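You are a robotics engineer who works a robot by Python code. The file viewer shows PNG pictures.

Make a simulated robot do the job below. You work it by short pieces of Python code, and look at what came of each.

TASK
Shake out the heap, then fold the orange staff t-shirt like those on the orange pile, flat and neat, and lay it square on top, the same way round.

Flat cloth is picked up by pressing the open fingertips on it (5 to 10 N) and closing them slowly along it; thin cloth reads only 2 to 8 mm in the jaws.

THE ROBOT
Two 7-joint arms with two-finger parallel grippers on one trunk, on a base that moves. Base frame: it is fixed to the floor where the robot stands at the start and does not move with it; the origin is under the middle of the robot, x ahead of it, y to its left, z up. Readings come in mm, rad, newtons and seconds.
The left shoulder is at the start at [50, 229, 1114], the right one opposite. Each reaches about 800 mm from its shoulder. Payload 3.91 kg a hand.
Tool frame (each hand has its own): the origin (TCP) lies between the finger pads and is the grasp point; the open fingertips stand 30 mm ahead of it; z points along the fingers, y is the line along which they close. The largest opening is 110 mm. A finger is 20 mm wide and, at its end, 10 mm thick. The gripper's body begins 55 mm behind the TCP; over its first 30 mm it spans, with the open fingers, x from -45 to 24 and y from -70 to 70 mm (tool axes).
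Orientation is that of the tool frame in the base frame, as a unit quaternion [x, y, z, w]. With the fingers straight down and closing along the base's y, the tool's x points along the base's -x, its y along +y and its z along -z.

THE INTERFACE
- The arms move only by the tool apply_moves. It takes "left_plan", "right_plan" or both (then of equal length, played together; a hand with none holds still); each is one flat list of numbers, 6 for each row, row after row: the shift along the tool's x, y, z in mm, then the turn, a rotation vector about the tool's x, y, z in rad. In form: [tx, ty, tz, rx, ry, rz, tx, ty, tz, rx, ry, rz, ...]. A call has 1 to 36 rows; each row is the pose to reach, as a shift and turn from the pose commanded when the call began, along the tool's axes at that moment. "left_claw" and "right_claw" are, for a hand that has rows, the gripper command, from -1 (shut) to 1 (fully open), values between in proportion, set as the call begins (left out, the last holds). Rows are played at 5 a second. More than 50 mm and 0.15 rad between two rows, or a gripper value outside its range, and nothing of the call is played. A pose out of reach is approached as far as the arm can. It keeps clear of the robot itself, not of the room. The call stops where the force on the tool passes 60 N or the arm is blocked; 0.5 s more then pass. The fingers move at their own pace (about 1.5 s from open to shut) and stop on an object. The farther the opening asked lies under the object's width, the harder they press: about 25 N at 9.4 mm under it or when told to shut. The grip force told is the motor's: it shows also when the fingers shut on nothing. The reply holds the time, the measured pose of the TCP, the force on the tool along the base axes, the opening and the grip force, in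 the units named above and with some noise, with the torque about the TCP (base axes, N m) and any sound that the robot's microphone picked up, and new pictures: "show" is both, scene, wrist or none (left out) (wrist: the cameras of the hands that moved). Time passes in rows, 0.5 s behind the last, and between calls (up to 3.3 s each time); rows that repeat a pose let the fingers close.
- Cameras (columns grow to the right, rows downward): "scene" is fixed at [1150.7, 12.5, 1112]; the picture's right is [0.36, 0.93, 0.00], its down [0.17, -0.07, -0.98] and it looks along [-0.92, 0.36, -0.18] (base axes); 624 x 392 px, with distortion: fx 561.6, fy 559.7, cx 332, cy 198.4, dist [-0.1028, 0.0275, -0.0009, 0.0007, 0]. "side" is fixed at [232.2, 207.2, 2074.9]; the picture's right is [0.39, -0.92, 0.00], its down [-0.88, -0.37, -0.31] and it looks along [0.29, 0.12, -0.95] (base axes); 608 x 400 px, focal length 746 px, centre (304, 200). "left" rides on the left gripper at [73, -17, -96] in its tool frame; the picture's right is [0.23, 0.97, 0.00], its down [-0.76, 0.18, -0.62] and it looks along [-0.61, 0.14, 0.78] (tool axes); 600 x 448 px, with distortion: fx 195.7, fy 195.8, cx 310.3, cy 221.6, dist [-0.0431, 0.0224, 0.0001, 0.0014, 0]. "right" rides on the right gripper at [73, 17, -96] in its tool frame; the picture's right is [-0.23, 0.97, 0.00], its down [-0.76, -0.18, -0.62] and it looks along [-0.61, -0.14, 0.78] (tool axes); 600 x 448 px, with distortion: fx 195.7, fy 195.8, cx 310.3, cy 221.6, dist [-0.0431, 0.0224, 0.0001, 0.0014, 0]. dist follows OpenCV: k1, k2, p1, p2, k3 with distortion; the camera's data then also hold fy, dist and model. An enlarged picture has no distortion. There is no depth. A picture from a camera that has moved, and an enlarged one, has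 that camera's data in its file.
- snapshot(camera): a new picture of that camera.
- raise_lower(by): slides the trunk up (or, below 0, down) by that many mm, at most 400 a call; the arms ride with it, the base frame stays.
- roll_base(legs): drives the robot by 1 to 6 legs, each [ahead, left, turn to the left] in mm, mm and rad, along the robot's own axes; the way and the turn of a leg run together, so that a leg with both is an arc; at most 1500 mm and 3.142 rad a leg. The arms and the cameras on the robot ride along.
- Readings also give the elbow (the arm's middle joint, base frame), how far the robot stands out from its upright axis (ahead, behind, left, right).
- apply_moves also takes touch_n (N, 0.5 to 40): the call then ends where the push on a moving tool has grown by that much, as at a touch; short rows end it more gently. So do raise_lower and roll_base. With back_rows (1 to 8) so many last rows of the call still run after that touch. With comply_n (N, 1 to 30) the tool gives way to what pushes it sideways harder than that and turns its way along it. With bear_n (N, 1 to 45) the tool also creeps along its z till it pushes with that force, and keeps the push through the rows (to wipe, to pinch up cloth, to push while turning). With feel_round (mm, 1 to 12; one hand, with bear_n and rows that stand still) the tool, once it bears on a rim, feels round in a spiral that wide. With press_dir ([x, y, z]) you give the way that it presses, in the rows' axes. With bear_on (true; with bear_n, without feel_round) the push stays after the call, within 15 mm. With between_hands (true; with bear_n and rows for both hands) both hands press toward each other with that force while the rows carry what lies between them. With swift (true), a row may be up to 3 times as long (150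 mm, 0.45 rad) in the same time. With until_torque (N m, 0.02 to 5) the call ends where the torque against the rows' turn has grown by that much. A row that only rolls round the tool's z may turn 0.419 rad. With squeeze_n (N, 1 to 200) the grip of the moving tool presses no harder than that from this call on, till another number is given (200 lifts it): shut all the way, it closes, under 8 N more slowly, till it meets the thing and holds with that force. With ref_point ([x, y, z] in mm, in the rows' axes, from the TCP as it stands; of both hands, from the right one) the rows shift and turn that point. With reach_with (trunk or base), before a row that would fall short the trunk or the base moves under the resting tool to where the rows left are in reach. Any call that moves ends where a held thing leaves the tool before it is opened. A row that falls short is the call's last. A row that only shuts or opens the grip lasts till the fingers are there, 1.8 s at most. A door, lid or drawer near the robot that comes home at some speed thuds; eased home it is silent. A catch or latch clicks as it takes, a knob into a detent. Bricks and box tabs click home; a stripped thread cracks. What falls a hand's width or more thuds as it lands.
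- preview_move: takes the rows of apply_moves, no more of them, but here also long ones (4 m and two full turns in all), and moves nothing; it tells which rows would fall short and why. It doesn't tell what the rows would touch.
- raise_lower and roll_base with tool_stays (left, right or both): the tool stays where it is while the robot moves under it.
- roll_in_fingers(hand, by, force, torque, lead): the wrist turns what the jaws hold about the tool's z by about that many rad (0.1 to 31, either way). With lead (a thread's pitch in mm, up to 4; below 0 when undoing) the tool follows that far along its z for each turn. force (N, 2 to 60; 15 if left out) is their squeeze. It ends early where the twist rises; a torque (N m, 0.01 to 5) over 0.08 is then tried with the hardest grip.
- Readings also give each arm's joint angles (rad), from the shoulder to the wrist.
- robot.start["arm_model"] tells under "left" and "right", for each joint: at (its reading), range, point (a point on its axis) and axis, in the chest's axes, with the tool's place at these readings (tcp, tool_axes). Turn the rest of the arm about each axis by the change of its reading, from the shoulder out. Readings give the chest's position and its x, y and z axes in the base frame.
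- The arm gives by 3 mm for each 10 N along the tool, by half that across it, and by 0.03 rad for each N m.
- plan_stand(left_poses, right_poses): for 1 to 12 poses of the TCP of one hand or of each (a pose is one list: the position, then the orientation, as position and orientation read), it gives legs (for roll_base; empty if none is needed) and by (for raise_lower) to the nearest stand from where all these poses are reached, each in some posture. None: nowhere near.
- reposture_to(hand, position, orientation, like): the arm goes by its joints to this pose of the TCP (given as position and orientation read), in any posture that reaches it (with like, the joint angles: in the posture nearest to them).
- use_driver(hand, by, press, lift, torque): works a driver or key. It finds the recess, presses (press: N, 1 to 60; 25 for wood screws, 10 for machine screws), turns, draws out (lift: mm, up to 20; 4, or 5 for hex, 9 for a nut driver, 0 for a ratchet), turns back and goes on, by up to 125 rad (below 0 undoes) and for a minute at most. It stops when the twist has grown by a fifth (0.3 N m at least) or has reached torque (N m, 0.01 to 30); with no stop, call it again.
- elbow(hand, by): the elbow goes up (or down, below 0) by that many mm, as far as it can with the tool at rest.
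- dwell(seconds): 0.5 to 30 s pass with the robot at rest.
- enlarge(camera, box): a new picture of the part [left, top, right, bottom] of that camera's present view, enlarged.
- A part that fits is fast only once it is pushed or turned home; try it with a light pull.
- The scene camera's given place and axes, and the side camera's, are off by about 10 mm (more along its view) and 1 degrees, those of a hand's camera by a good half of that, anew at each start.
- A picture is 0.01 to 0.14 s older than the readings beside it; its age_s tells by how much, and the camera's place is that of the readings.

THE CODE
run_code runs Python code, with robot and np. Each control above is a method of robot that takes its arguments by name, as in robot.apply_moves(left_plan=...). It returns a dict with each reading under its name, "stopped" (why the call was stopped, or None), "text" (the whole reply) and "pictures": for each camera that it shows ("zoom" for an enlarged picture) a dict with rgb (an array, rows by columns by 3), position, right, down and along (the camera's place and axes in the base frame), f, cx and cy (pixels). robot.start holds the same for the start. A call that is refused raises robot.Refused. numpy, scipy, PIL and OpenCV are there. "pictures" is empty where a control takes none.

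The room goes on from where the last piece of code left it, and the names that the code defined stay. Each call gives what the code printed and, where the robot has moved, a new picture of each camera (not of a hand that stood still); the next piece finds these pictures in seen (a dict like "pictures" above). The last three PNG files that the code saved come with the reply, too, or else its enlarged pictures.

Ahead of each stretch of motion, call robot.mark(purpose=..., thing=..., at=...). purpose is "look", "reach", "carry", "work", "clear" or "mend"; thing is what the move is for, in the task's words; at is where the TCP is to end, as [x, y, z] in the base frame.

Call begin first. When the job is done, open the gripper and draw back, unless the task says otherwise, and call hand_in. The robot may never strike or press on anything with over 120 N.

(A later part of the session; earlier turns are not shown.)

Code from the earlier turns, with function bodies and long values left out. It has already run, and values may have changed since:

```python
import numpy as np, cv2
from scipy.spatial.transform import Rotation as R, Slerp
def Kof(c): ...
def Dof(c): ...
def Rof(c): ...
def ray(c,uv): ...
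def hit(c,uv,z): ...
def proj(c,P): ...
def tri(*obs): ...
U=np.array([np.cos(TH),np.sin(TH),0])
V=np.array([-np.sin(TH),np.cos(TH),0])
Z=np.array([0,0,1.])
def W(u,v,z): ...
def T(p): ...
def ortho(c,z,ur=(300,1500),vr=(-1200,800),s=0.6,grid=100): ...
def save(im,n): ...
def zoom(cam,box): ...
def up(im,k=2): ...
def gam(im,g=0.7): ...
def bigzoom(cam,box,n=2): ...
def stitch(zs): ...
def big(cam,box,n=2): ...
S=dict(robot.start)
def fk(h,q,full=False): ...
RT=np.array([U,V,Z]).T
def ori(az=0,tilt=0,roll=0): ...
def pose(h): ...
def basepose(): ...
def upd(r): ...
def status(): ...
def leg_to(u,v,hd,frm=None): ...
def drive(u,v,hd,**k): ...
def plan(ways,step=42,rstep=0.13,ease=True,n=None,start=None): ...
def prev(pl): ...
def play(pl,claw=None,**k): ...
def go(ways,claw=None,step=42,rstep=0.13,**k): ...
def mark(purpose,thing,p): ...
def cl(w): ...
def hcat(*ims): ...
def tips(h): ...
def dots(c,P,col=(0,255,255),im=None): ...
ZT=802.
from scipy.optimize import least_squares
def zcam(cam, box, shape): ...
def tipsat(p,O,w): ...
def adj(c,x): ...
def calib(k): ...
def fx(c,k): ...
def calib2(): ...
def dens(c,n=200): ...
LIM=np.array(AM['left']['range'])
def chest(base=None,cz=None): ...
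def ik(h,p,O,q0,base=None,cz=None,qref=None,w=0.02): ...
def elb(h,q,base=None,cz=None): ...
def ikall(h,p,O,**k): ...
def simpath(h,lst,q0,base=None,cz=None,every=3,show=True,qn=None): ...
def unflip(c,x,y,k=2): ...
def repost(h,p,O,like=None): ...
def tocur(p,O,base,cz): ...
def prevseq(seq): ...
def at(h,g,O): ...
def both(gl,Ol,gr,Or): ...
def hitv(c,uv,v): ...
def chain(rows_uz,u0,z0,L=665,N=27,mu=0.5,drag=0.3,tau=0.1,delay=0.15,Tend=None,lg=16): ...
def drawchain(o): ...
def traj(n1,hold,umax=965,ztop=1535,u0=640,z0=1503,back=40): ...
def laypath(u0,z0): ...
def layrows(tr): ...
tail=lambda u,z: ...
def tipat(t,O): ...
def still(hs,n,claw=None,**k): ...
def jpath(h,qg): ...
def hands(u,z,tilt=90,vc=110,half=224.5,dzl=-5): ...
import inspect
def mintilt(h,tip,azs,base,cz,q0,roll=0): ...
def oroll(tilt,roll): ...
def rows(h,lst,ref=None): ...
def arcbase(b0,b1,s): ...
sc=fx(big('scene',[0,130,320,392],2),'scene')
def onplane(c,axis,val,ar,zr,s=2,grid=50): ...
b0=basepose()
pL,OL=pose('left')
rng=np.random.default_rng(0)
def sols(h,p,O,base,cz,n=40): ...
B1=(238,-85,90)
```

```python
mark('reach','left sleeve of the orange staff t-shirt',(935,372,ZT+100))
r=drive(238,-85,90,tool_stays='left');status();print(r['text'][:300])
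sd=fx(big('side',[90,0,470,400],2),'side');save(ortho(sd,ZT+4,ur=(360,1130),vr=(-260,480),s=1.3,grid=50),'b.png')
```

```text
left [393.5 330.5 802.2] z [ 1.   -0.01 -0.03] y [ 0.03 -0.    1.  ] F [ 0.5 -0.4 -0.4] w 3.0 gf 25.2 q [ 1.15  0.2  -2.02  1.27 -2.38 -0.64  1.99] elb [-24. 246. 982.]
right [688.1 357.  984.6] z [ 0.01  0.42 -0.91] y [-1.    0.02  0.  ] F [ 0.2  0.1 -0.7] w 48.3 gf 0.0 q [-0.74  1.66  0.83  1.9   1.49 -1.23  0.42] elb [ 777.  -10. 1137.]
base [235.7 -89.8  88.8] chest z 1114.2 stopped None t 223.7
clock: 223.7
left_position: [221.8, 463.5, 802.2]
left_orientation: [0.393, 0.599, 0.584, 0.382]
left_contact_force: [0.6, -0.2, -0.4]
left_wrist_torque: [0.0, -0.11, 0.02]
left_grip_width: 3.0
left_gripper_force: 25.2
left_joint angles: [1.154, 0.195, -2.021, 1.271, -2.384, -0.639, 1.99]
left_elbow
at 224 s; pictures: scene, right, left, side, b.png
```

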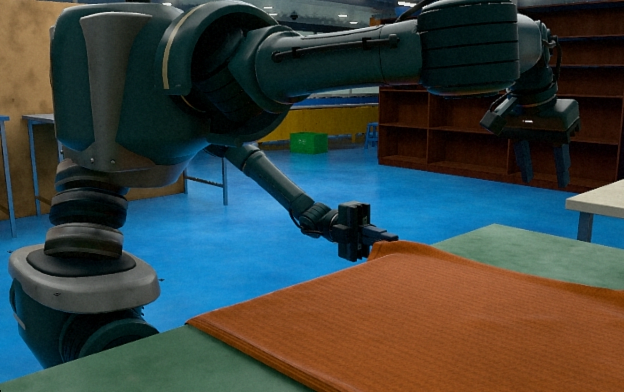

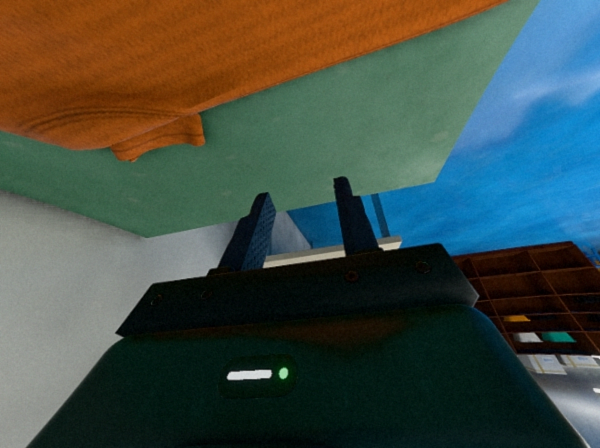

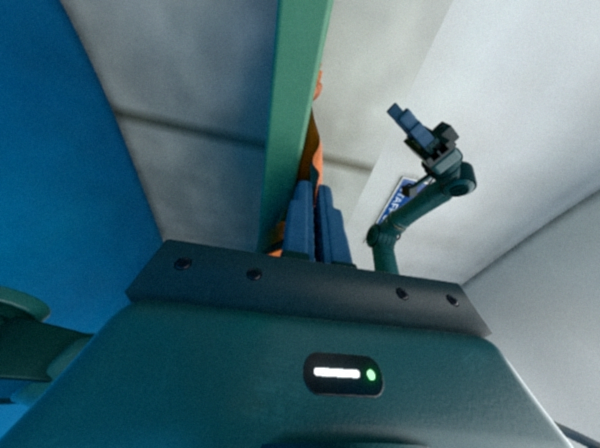

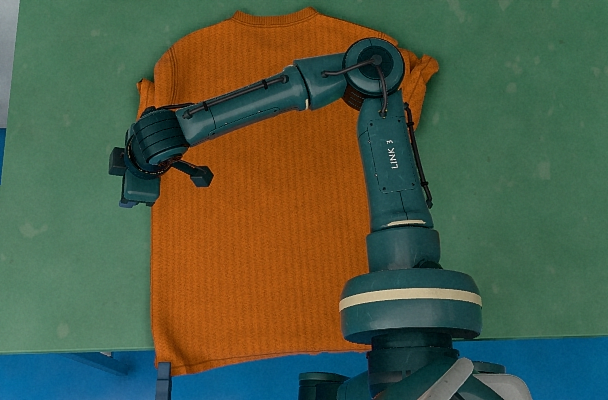

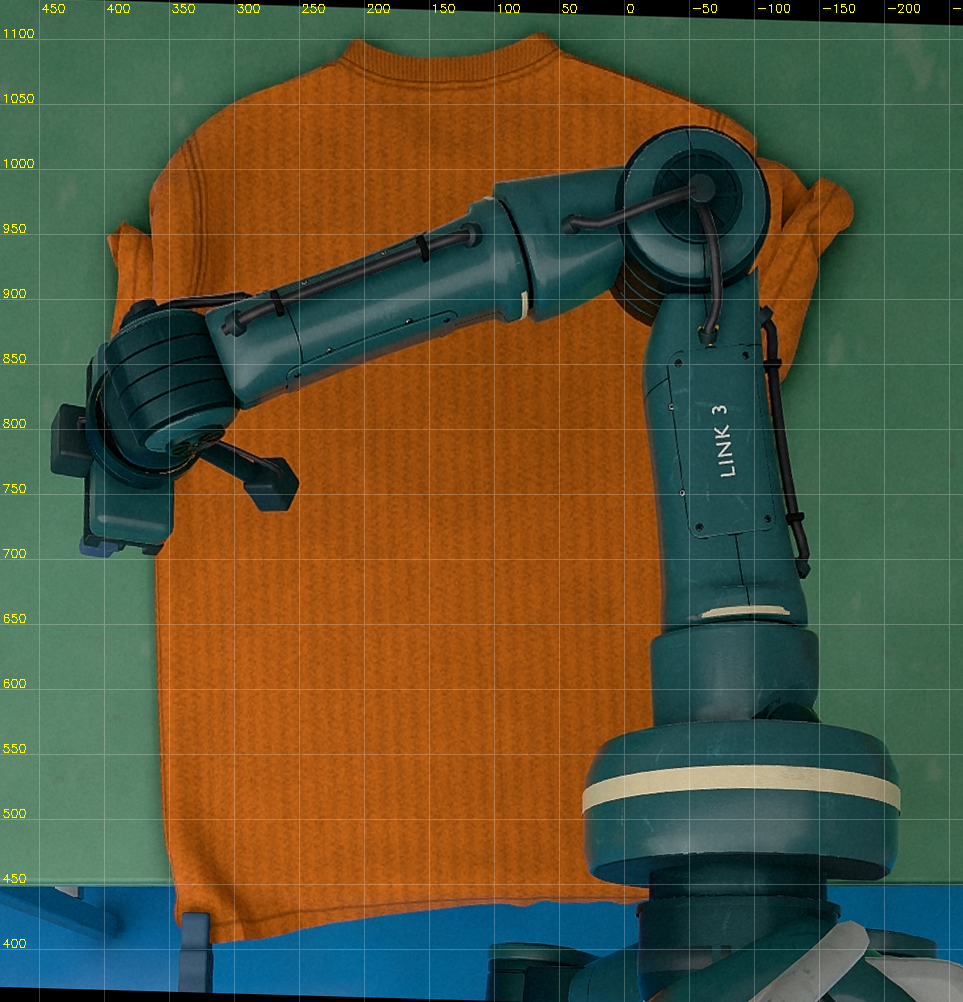

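```python
Op=ori(90,22,0)
p,O=tipat((938,383,ZT+55),Op)
qg,e,a=ik('right',p,O,[0.85,1.2,-0.8,0.75,1.65,-1.1,-0.67],w=0.003);print(qg.round(2),e,a,elb('right',qg).round())
print(jpath('right',qg))
q0=np.array(S['right_joint angles']);print([elb('right',q0+(qg-q0)*t).round().tolist() for t in np.linspace(0,1,5)])
far=[tipat((938,385,ZT-5),Op),tipat((930,370,ZT+100),Op),tipat((925,258,ZT+195),ori(90,30,0)),tipat((930,150,ZT+110),ori(90,35,0)),tipat((935,47,ZT+20),ori(90,35,0))]
q,w=simpath('right',plan({'right':far},start={'right':(p,O)})['right'],qg,every=2)
```

```text
[ 1.05  1.2  -0.84  0.69  1.5  -1.27 -0.64] 0.00026541705550447726 1.6723412215557506e-06 [ 752.   64. 1063.]
[[685, 368, 958], [753, 368, 958], [811, 361, 948], [856, 353, 929], [888, 348, 905], [908, 349, 880], [920, 357, 861], [928, 369, 852], [938, 383, 857]]
[[774.0, -12.0, 1137.0], [776.0, -33.0, 1110.0], [773.0, -25.0, 1075.0], [765.0, 12.0, 1054.0], [752.0, 64.0, 1063.0]]
    [938. 373. 865.] [ 1.02  1.18 -0.84  0.66  1.51 -1.23 -0.66] 0.0 0.0 [ 749.   68. 1056.]
    [935. 370. 865.] [ 0.98  1.21 -0.83  0.71  1.53 -1.22 -0.63] 0.0 0.0 [ 752.   60. 1056.]
    [929. 353. 943.] [ 1.05  1.34 -0.8   0.91  1.52 -1.35 -0.52] 0.0 0.0 [ 766.   30. 1084.]
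    [ 926.  299. 1000.] [ 1.    1.62 -0.84  1.17  1.74 -1.31 -0.47] 0.0 0.0 [ 776.  -43. 1125.]
    [ 925.  225. 1019.] [ 1.09  1.91 -1.09  1.38  2.   -1.16 -0.56] 0.0 0.0 [ 762. -125. 1163.]
    [928. 164. 967.] [ 1.24  2.08 -1.42  1.5   2.13 -0.98 -0.74] 0.0 0.0 [ 744. -176. 1160.]
    [931. 105. 913.] [ 1.4   2.19 -1.69  1.52  2.18 -0.9  -0.94] 0.0 0.0 [ 726. -212. 1139.]
    [934.  45. 860.] [ 1.56  2.29 -1.89  1.47  2.19 -0.9  -1.13] 0.0 0.0 [ 708. -239. 1109.]
    [935.  30. 847.] [ 1.61  2.31 -1.93  1.45  2.18 -0.91 -1.17] 0.0 0.0 [ 703. -244. 1099.]
at 224 s; pictures: none, as the robot has not moved
```

```python
mark('reach','left sleeve of the orange staff t-shirt',p)
repost('right',p,O,like=qg);status()
c=robot.snapshot(camera='right')['pictures']['right']
save(gam(ortho(c,ZT+4,ur=(820,1040),vr=(290,470),s=4,grid=20)),'a.png')
sd=fx(big('side',[90,0,470,400],2),'side');save(ortho(sd,ZT+4,ur=(700,1130),vr=(100,520),s=2,grid=50),'b.png')
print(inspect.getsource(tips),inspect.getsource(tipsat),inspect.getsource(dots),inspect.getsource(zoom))
```

```text
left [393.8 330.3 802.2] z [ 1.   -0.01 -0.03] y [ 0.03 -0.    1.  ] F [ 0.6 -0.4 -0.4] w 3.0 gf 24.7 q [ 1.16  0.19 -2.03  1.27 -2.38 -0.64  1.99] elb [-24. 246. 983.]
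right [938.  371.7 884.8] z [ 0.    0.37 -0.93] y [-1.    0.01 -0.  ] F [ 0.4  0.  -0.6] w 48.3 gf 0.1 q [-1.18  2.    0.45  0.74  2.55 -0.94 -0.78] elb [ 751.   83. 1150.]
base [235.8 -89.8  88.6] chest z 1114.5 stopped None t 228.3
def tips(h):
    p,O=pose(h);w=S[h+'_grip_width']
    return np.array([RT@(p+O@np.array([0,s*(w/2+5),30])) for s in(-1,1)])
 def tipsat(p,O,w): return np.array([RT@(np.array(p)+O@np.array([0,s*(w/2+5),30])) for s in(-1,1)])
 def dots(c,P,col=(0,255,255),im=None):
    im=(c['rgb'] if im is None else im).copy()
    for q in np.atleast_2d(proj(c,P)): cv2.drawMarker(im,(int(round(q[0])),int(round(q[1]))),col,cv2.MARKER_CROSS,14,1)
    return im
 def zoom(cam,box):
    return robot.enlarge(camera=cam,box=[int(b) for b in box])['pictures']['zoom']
at 228 s; pictures: scene, right, side, a.png, b.png
```

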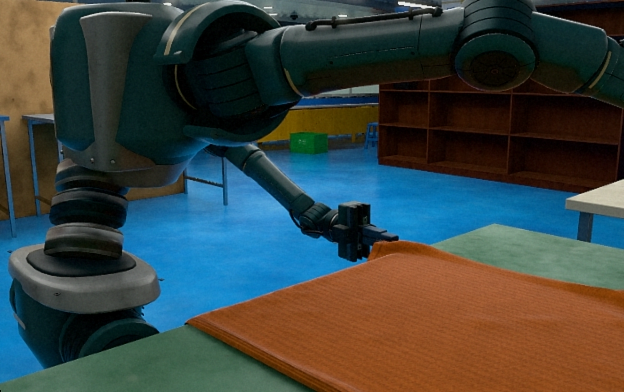

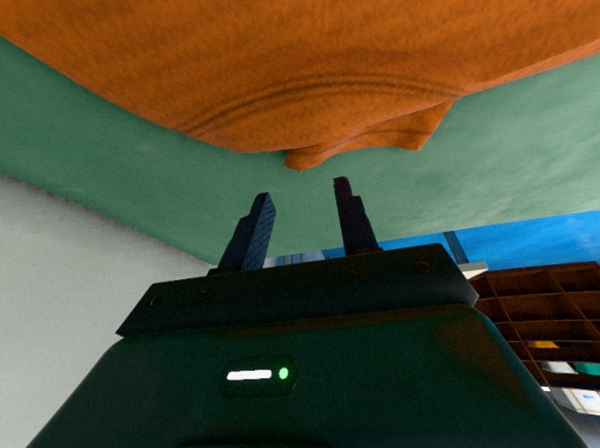

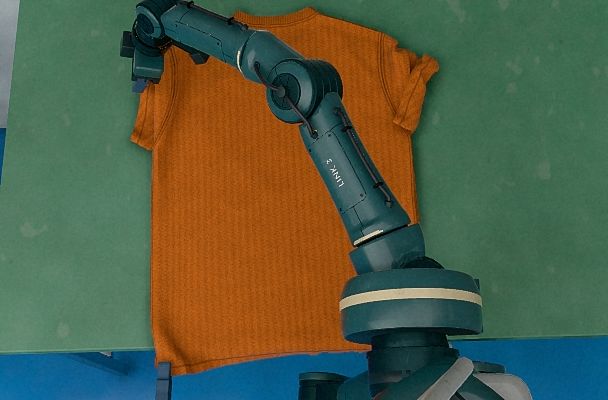

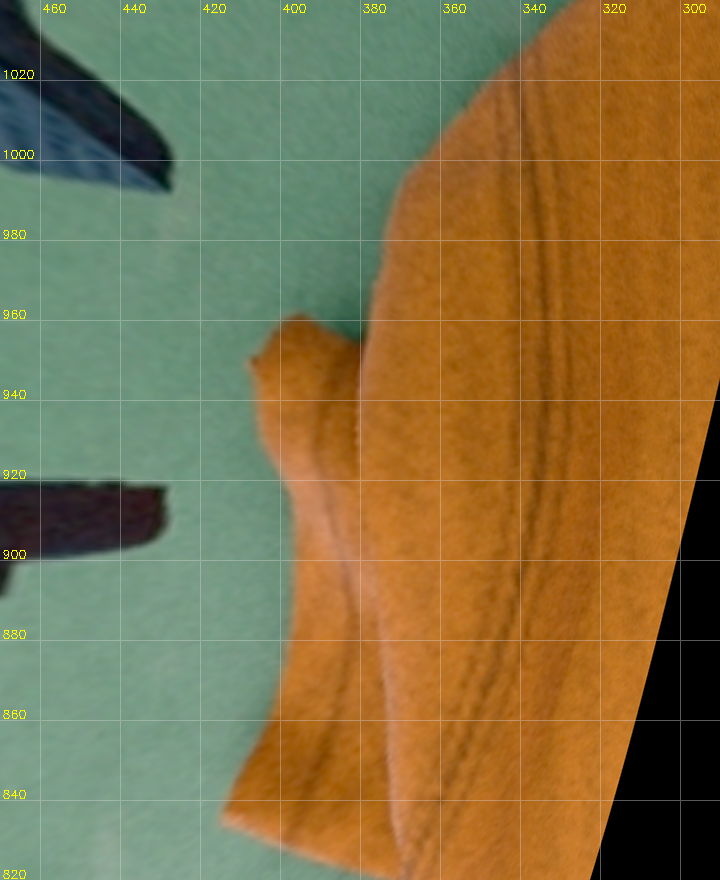

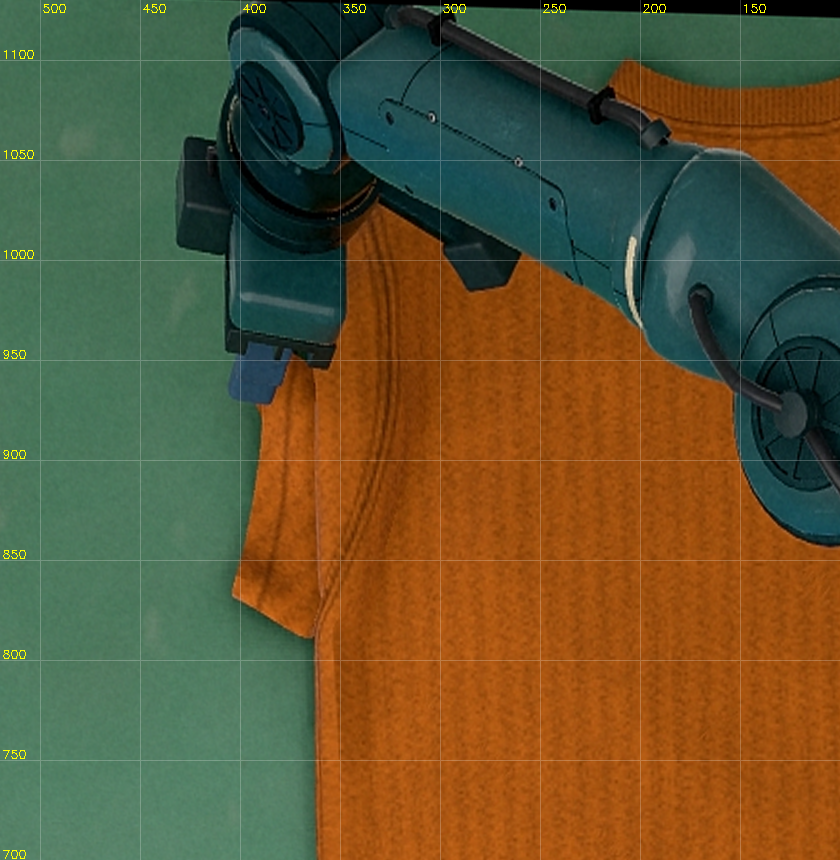

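```python
pl=plan({'right':[tipat((939,385,ZT-6),Op)]},step=10);print(prev(pl))
print(prev(plan({'right':far})))
p,O=pose('right');q=np.array(S['right_joint angles'])
# null-space walk toward a lower elbow
for zt in range(1140,1000,-20):
    def f(x):
        c,Rc=chest();pp,OO=fk('right',x)
        return np.r_[(c+Rc@pp-p)/10,R.from_matrix((Rc@OO).T@O).as_rotvec()*20,(elb('right',x)[2]-zt)/100,0.003*(x-q)]
    s=least_squares(f,np.clip(q,LIM[:,0]+.02,LIM[:,1]-.02),bounds=(LIM[:,0],LIM[:,1]));q=s.x;print(zt,q.round(2),elb('right',q).round())
```

```text
right hand would fall short: row 3, 4, 5, 6, 7, 8 (row 3: joint 1, 5 at its end (1 is at the shoulder); short by 8.0 mm and 0.0 rad; another posture of the arm reaches the last pose; with reach_with the robot looks for a place from which the rows are in reach)
right hand would fall short: row 1, 2 (row 1: joint 1, 5 at its end (1 is at the shoulder); short by 7.0 mm and 0.0 rad; another posture of the arm reaches the last pose; with reach_with the robot looks for a place from which the rows are in reach)
1140 [-1.15  2.08  0.2   0.7   2.85 -0.92 -0.89] [ 738.   98. 1160.]
1120 [-1.15  2.07  0.24  0.71  2.8  -0.92 -0.87] [ 739.   95. 1158.]
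1100 [-1.15  2.06  0.26  0.71  2.77 -0.92 -0.86] [ 741.   93. 1158.]
1080 [-1.15  2.05  0.29  0.71  2.74 -0.92 -0.85] [ 742.   91. 1157.]
1060 [-1.15  2.04  0.3   0.72  2.71 -0.92 -0.84] [ 743.   90. 1156.]
1040 [-1.15  2.04  0.32  0.72  2.69 -0.92 -0.83] [ 743.   88. 1156.]
1020 [-1.15  2.03  0.33  0.73  2.68 -0.92 -0.82] [ 744.   87. 1155.]
at 228 s; pictures: scene, side
```

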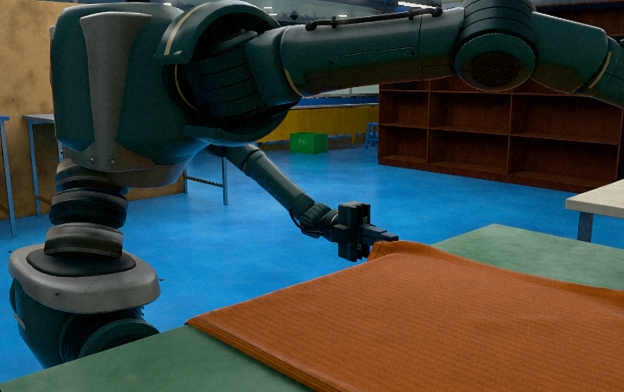

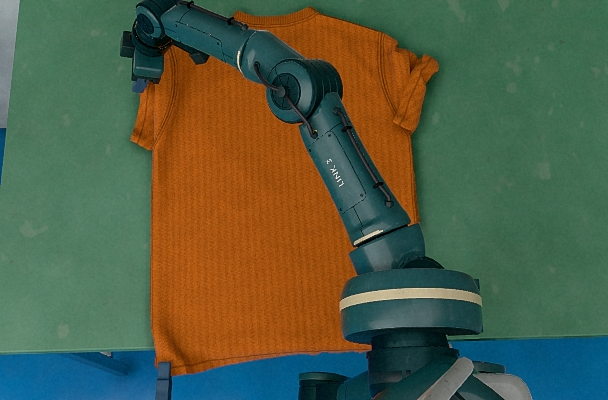

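```python
nearL=[((389,325,815),ori(0,88,105)),((386,303,848),ori(0,88,140)),((386,247,884),ori(0,88,180)),((386,205,858),ori(0,88,215)),((387,175,827),ori(0,88,252)),((387,161,817),ori(0,88,270))]
farL=[tipat((932,386,ZT+40),Op),tipat((917,380,ZT+92),ori(90,24,0)),tipat((905,257,ZT+188),ori(90,35,0)),tipat((908,170,ZT+123),ori(90,43,0)),tipat((913,100,ZT+55),ori(90,48,0)),tipat((915,72,ZT+32),ori(90,50,0))]
st={'right':tipat((939,385,ZT),Op),'left':pose('left')}
pf=plan({'left':nearL,'right':farL},start=st,step=36,rstep=0.14);print(len(pf['left']))
b=basepose()
seq=[(b,1069,{'left':pose('left'),'right':tipat((939,385,ZT+10),Op)}),(b,1069,{'left':pose('left'),'right':tipat((939,385,ZT-4),Op)})]+[(b,1069,{'left':l,'right':r}) for l,r in zip(pf['left'],pf['right'])]
print(prevseq(seq))
q,w=simpath('right',pf['right'],S['right_joint angles'],cz=1069,every=4)
```

```text
24
every row is in reach
    [937. 374. 842.] [-1.14  2.09  0.19  0.7   2.85 -0.91 -0.89] 1.1 0.0 [ 737.   98. 1116.]
    [923. 372. 900.] [-0.87  1.99  0.3   0.86  2.45 -0.99 -0.68] 0.0 0.0 [ 750.   60. 1139.]
    [910. 328. 967.] [-0.07  1.8  -0.06  1.17  2.06 -1.09 -0.49] 0.0 0.0 [ 768.  -28. 1137.]
    [ 905.  220. 1009.] [ 0.77  2.1  -0.97  1.5   2.33 -0.95 -0.66] 0.0 0.0 [ 739. -144. 1180.]
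    [908. 141. 940.] [ 1.23  2.24 -1.48  1.64  2.36 -0.82 -0.91] 0.0 0.0 [ 718. -216. 1129.]
    [913.  81. 880.] [ 1.57  2.36 -1.76  1.61  2.32 -0.86 -1.12] 0.0 0.0 [ 693. -257. 1066.]
    [915.  49. 853.] [ 1.72  2.44 -1.84  1.56  2.28 -0.93 -1.23] 0.0 0.0 [ 676. -271. 1030.]
at 228 s; pictures: scene, side
```

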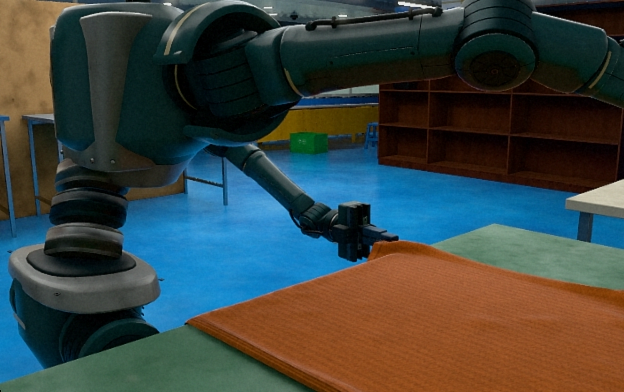

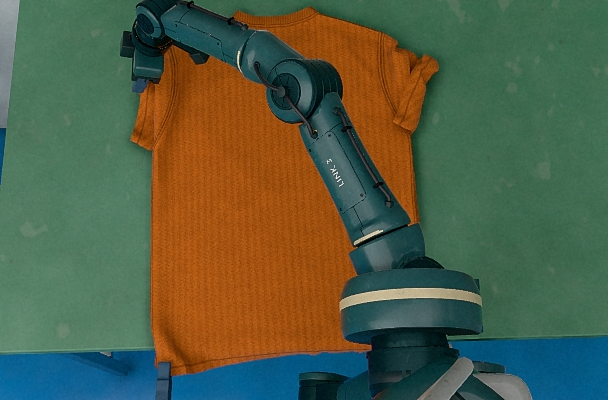

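```python
mark('reach','left sleeve of the orange staff t-shirt',tipat((939,385,ZT+5),Op)[0])
r=upd(robot.raise_lower(by=-46,tool_stays='left',touch_n=2.5));status()
c=zoom('right',[200,90,400,240]);save(gam(c['rgb']),'a.png')
print(tips('right')@RT)
```

```text
left [393.3 330.6 802.6] z [ 1.   -0.01 -0.03] y [ 0.03 -0.    1.  ] F [ 0.4 -0.5 -0.5] w 3.0 gf 24.7 q [ 1.24  0.25 -1.99  1.42 -2.35 -0.55  1.99] elb [-42. 254. 963.]
right [937.7 371.7 838.8] z [ 0.    0.37 -0.93] y [-1.    0.01  0.  ] F [0.3 0.2 0. ] w 48.3 gf 0.1 q [-1.17  2.    0.41  0.74  2.59 -0.93 -0.79] elb [ 750.   85. 1107.]
base [235.8 -89.8  88.6] chest z 1069.8 stopped None t 231.8
[[966.91102165 382.61372243 810.8927886 ]
 [908.61232076 382.99884432 810.94895784]]
at 232 s; pictures: scene, right, side, a.png
```

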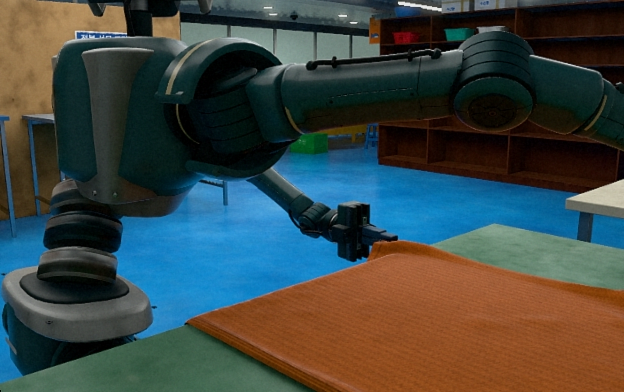

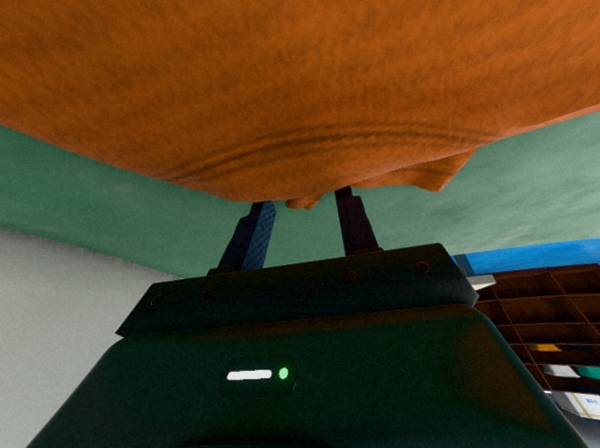

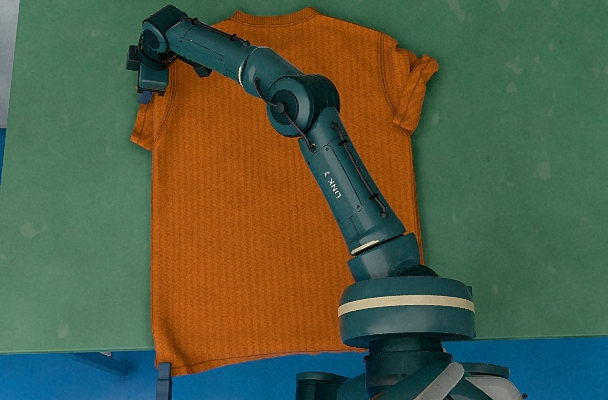

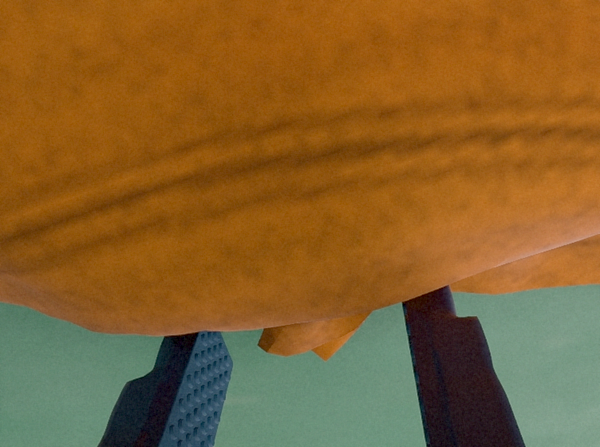

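```python
pl=plan({'right':[tipat((938,384.5,ZT-3),Op)]},step=3,ease=False);print(prev(pl))
play(pl,touch_n=2.5);status()
if S['stopped']:
    still(['right'],5,claw=-1,bear_n=5);status()
c=zoom('right',[200,90,400,240]);save(gam(c['rgb']),'a.png')
sd=fx(big('side',[90,0,470,400],2),'side');save(ortho(sd,ZT+4,ur=(700,1130),vr=(100,520),s=2,grid=50),'b.png')
```

```text
every row is in reach
STOP stopped in row 3 (right hand): the force on the tool changed by as much as was asked; the commanded pose now lies on the row's line, as far along as the tool got
left [393.3 330.2 802.2] z [ 1.   -0.01 -0.03] y [ 0.03 -0.    1.  ] F [ 0.2 -0.4 -0.5] w 3.0 gf 25.2 q [ 1.24  0.25 -1.99  1.42 -2.35 -0.55  1.99] elb [-42. 254. 962.]
right [938.  371.9 836.8] z [ 0.    0.37 -0.93] y [-1.    0.01  0.  ] F [ 0.3 -0.   1.2] w 48.3 gf 0.1 q [-1.16  2.03  0.33  0.73  2.68 -0.92 -0.83] elb [ 747.   90. 1110.]
base [235.8 -89.8  88.8] chest z 1069.7 stopped stopped in row 3 (right hand): the force on the tool changed by as much as was asked; the commanded pose now lies on the row's line, as far along as the tool got t 233.0
left [393.1 330.1 802.6] z [ 1.   -0.01 -0.03] y [ 0.03 -0.    1.  ] F [ 0.4 -0.4 -0.7] w 3.0 gf 24.5 q [ 1.24  0.25 -1.99  1.42 -2.35 -0.55  1.99] elb [-42. 254. 963.]
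right [937.3 373.5 836.3] z [ 0.    0.38 -0.93] y [-1.    0.01  0.  ] F [-0.5 -1.   5. ] w 6.2 gf 5.1 q [-1.17  2.03  0.35  0.73  2.69 -0.91 -0.83] elb [ 747.   91. 1108.]
base [235.8 -89.8  88.6] chest z 1069.8 stopped None t 238.9
at 239 s; pictures: scene, right, side, a.png, b.png
```

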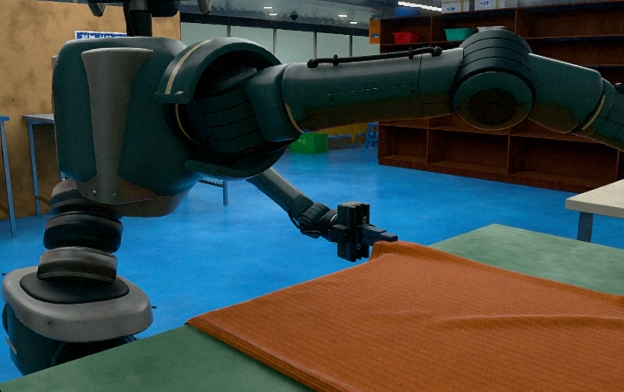

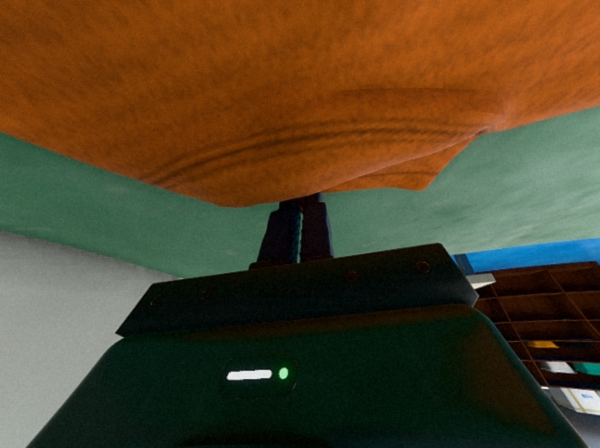

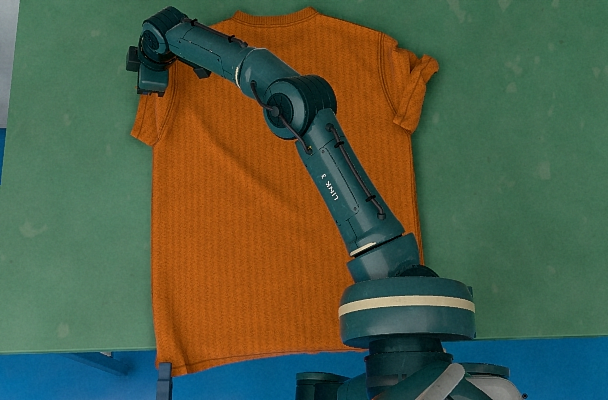

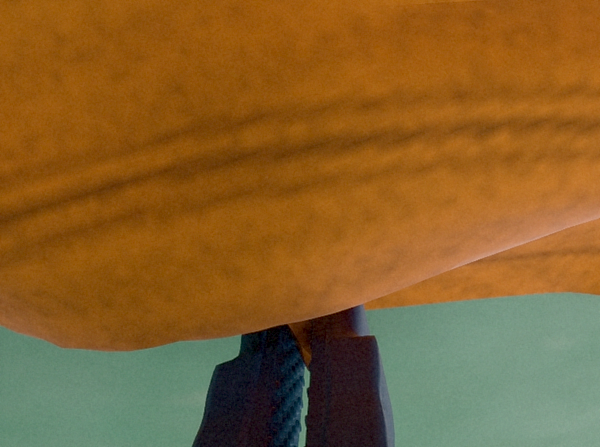

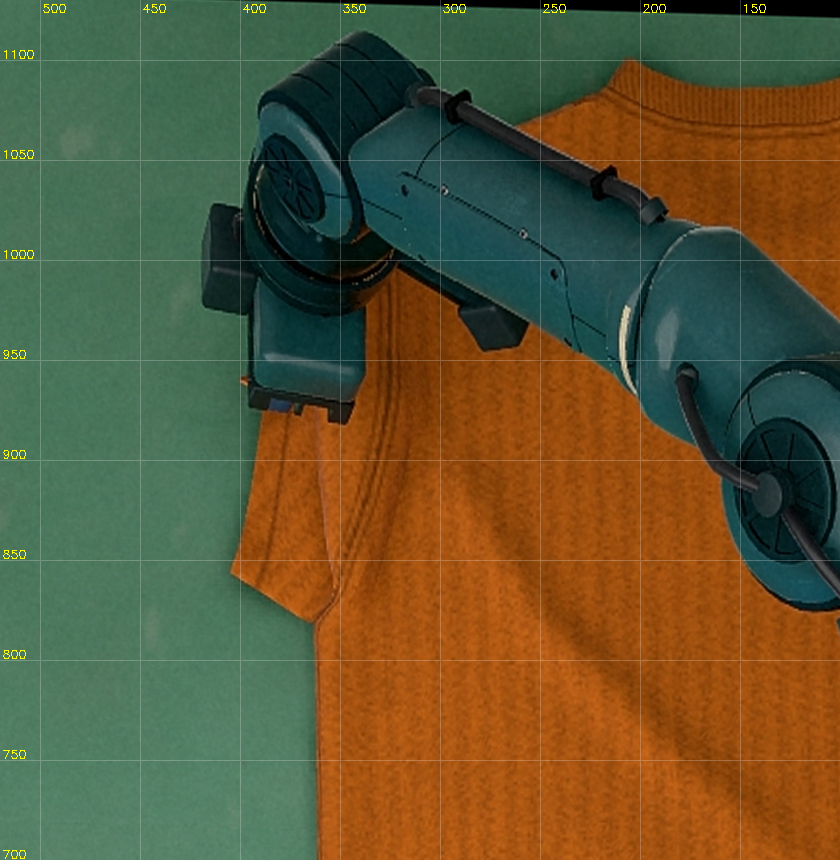

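```python
mark('work','left side of the orange staff t-shirt',farL[-1][0])
pl=plan({'left':[((386,328,812),ori(0,88,100))],'right':[tipat((922,388,ZT+62),ori(90,23,0))]},step=16)
t=prev(pl);print(t)
if 'every row' in t: play(pl,claw={'right':-1});status()
c=zoom('right',[130,40,480,300]);save(gam(c['rgb']),'a.png')
sd=fx(big('side',[90,0,470,400],2),'side');save(ortho(sd,ZT+4,ur=(360,1130),vr=(-260,480),s=1.3,grid=50),'b.png')
```

```text
every row is in reach
left [386.9 328.5 811.7] z [ 1.   -0.   -0.04] y [ 0.04 -0.17  0.98] F [ 1.2 -0.5 -0.8] w 3.0 gf 25.4 q [ 1.24  0.3  -1.95  1.48 -2.38 -0.5   1.83] elb [-55. 251. 963.]
right [924.7 373.3 887.8] z [-0.    0.39 -0.92] y [-1. -0.  0.] F [ 0.2  0.4 -0.8] w 5.7 gf 3.6 q [-0.88  2.    0.24  0.87  2.51 -0.95 -0.7 ] elb [ 752.   65. 1140.]
base [235.8 -89.8  88.6] chest z 1069.7 stopped None t 241.0
at 241 s; pictures: scene, right, left, side, a.png, b.png
```

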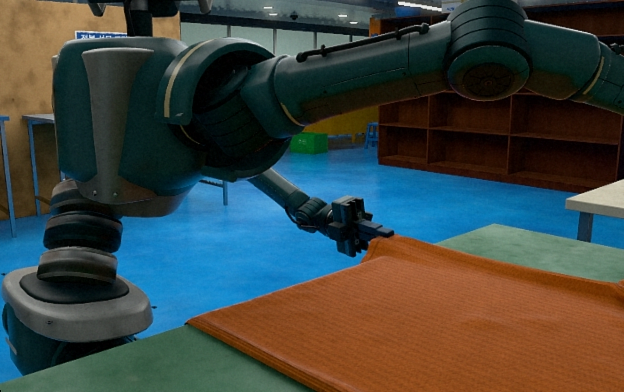

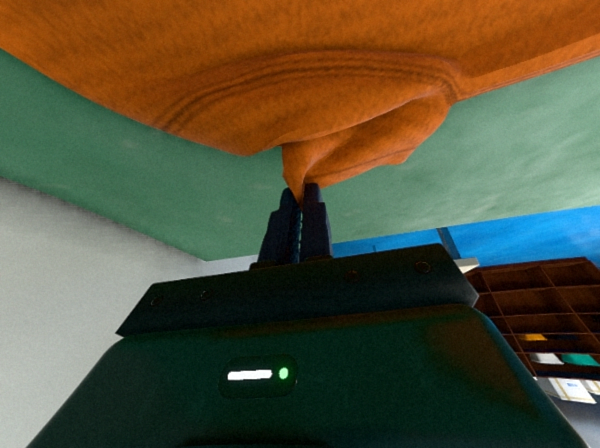

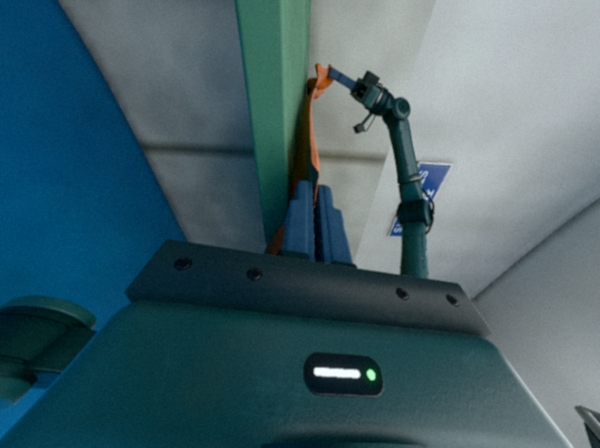

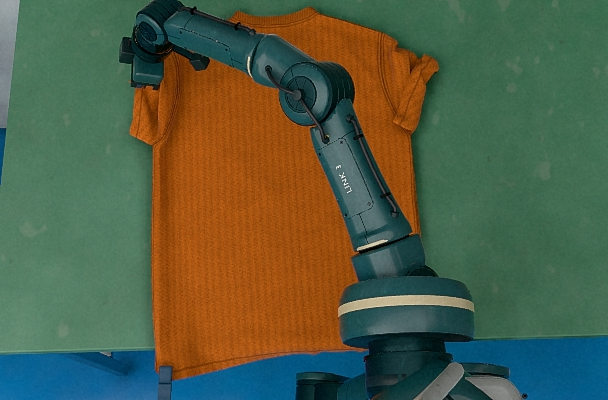

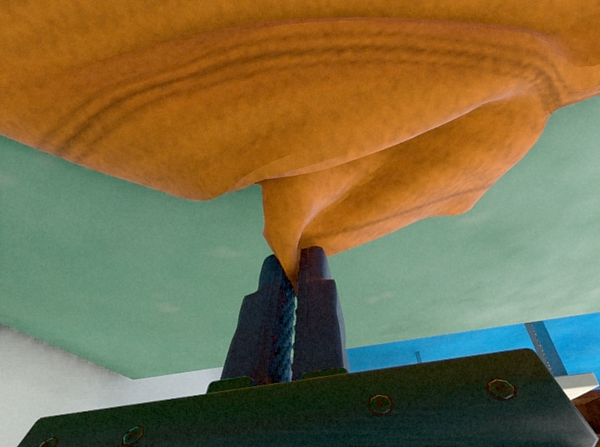

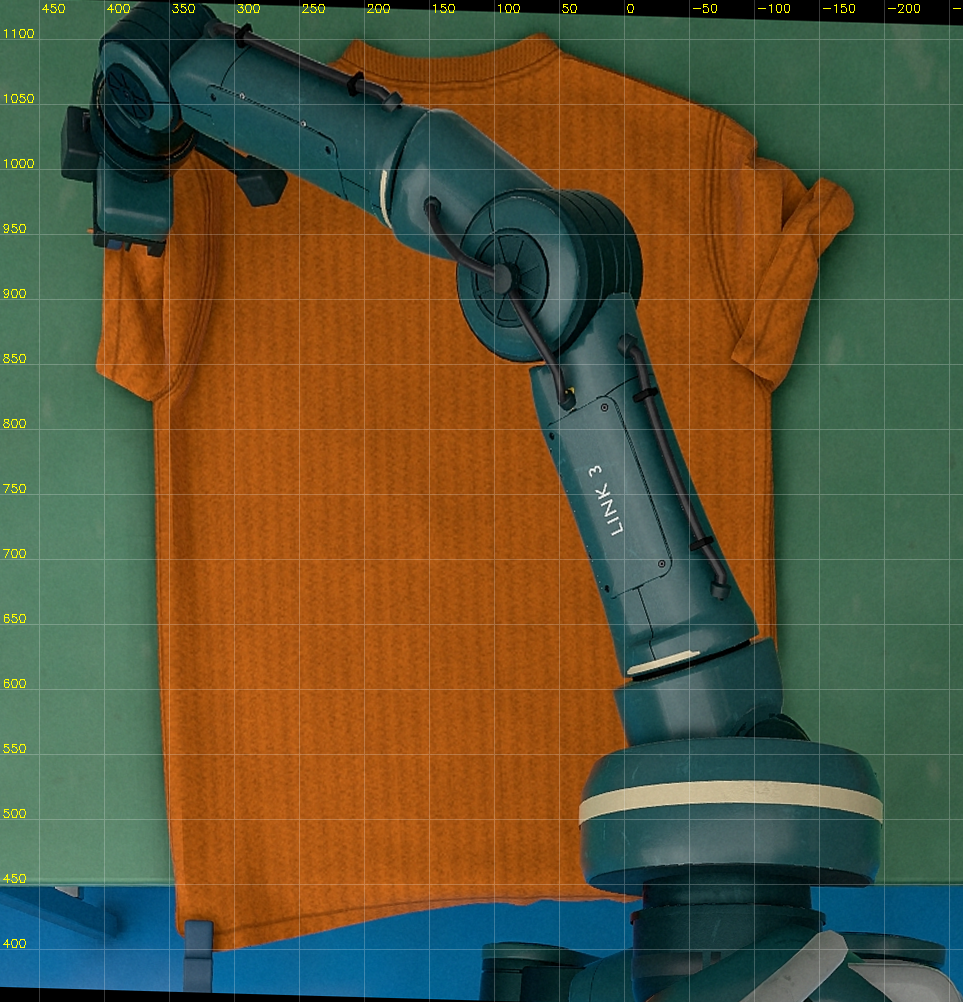

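```python
nearL=[((386,300,850),ori(0,88,140)),((386,247,884),ori(0,88,180)),((386,205,858),ori(0,88,215)),((387,175,827),ori(0,88,252)),((387,163,818),ori(0,88,270))]
farL=[tipat((910,358,ZT+125),ori(90,26,0)),tipat((905,257,ZT+190),ori(90,35,0)),tipat((908,172,ZT+128),ori(90,43,0)),tipat((912,105,ZT+62),ori(90,48,0)),tipat((914,80,ZT+38),ori(90,50,0))]
pf=plan({'left':nearL,'right':farL},step=30,rstep=0.125)
t=prev(pf);print(len(pf['left']),t)
if 'every row' in t: play(pf);status()
c=zoom('right',[130,40,480,300]);save(gam(c['rgb']),'a.png')
sd=fx(big('side',[90,0,470,400],2),'side');save(ortho(sd,ZT+8,ur=(360,1130),vr=(-260,480),s=1.3,grid=50),'b.png')
```

```text
25 every row is in reach
left [387.8 163.  818.4] z [ 1.    0.01 -0.03] y [-0.03 -0.   -1.  ] F [ 1.  -0.2 -0.7] w 3.0 gf 25.0 q [ 0.66  0.45 -1.55  2.   -2.88  0.03 -1.17] elb [-102.  146.  843.]
right [913.7  57.5 859.7] z [-0.    0.76 -0.65] y [-1.  0.  0.] F [ 0.2  0.5 -0.7] w 5.7 gf 3.6 q [ 1.48  2.39 -1.86  1.59  2.55 -0.8  -1.36] elb [ 690. -261. 1083.]
base [235.8 -89.8  88.6] chest z 1069.9 stopped None t 247.2
at 247 s; pictures: scene, right, left, side, a.png, b.png
```

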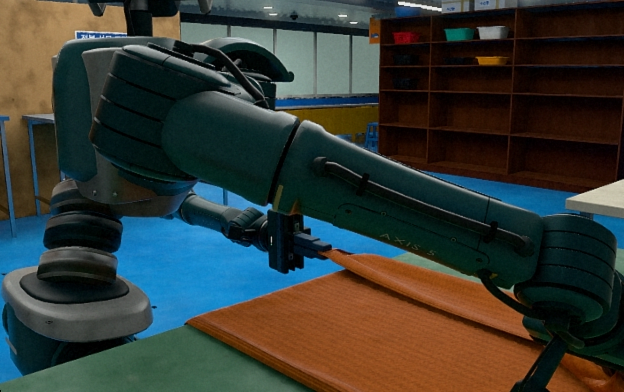

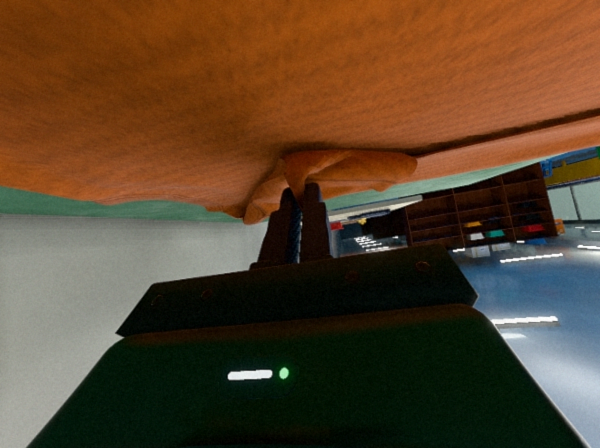

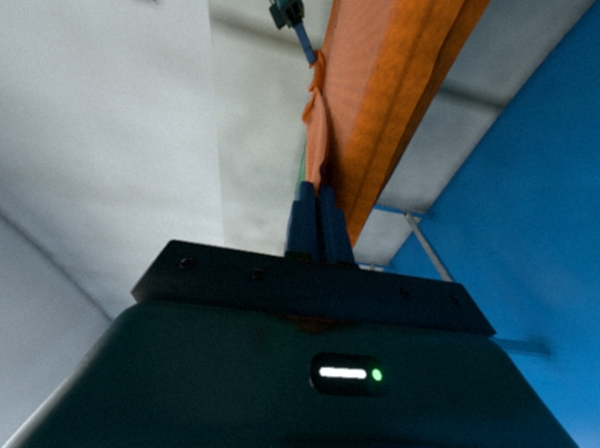

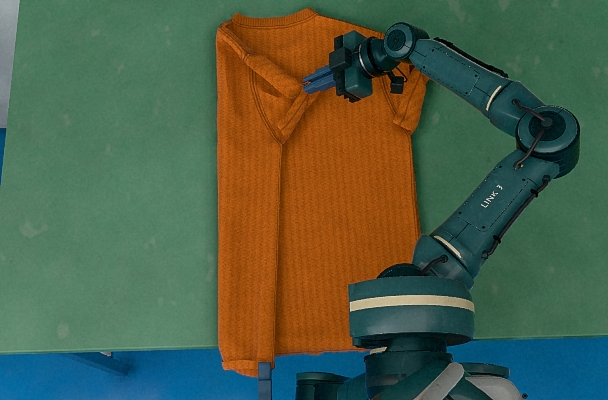

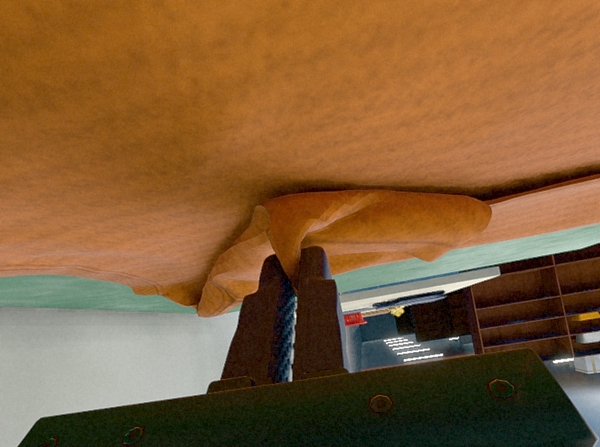

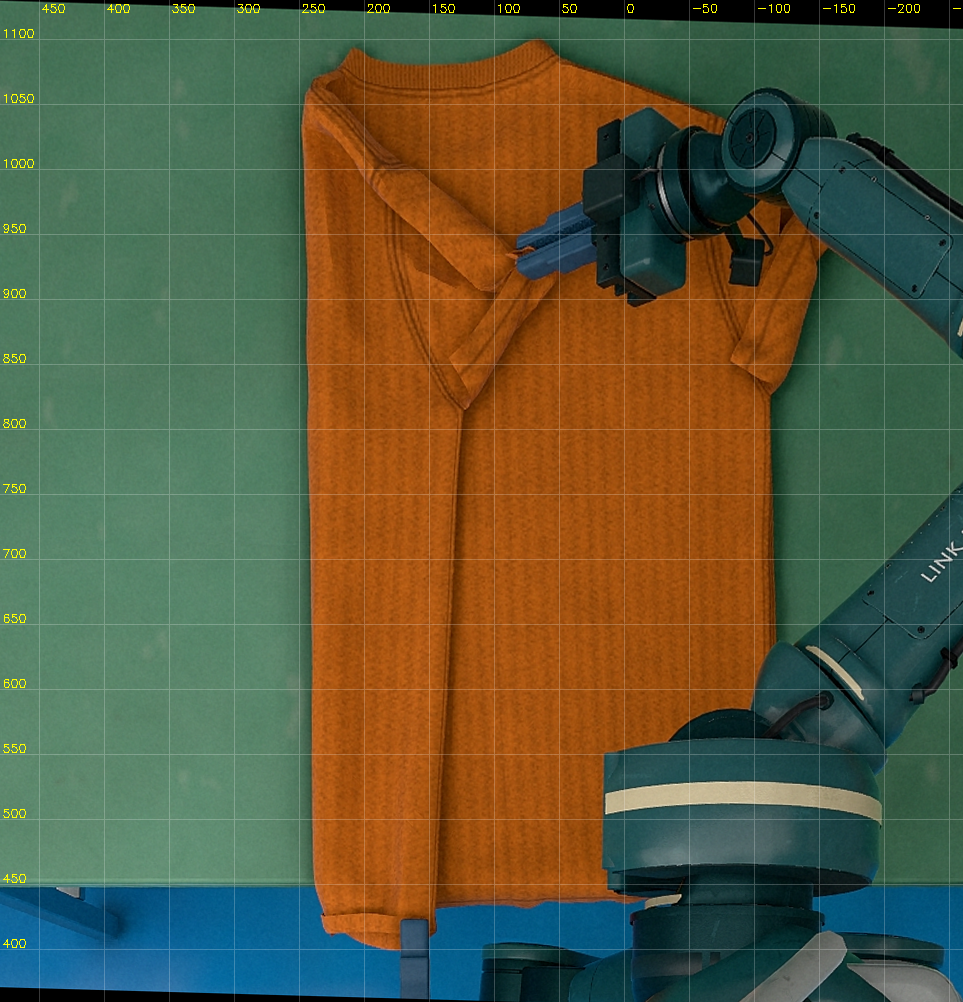

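```python
nearL=[((387,212,856),ori(0,88,228)),((387,190,830),ori(0,88,255)),((387,179,818),ori(0,88,270))]
farL=[tipat((912,168,ZT+108),ori(90,46,0)),tipat((914,120,ZT+55),ori(90,49,0)),tipat((915,100,ZT+27),ori(90,50,0))]
pf=plan({'left':nearL,'right':farL},step=24,rstep=0.125)
t=prev(pf);print(len(pf['left']),t)
mark('work','left side of the orange staff t-shirt',farL[-1][0])
if 'every row' in t: play(pf);status()
c=zoom('right',[130,40,480,300]);save(gam(c['rgb']),'a.png')
sd=fx(big('side',[90,0,470,400],2),'side');save(ortho(sd,ZT+8,ur=(360,1130),vr=(-260,480),s=1.3,grid=50),'b.png')
```

```text
14 every row is in reach
left [386.9 179.8 818.2] z [ 1.   -0.   -0.03] y [-0.03 -0.   -1.  ] F [ 0.7 -0.3 -0.7] w 3.0 gf 24.9 q [ 0.76  0.45 -1.61  1.96 -2.38 -0.04 -1.59] elb [-101.  167.  860.]
right [915.   77.  848.5] z [-0.    0.77 -0.64] y [-1.  0.  0.] F [ 0.2  0.5 -0.4] w 5.7 gf 3.5 q [ 1.57  2.36 -1.89  1.58  2.47 -0.78 -1.3 ] elb [ 698. -254. 1064.]
base [235.8 -89.8  88.6] chest z 1069.6 stopped None t 251.2
at 251 s; pictures: scene, right, left, side, a.png, b.png
```

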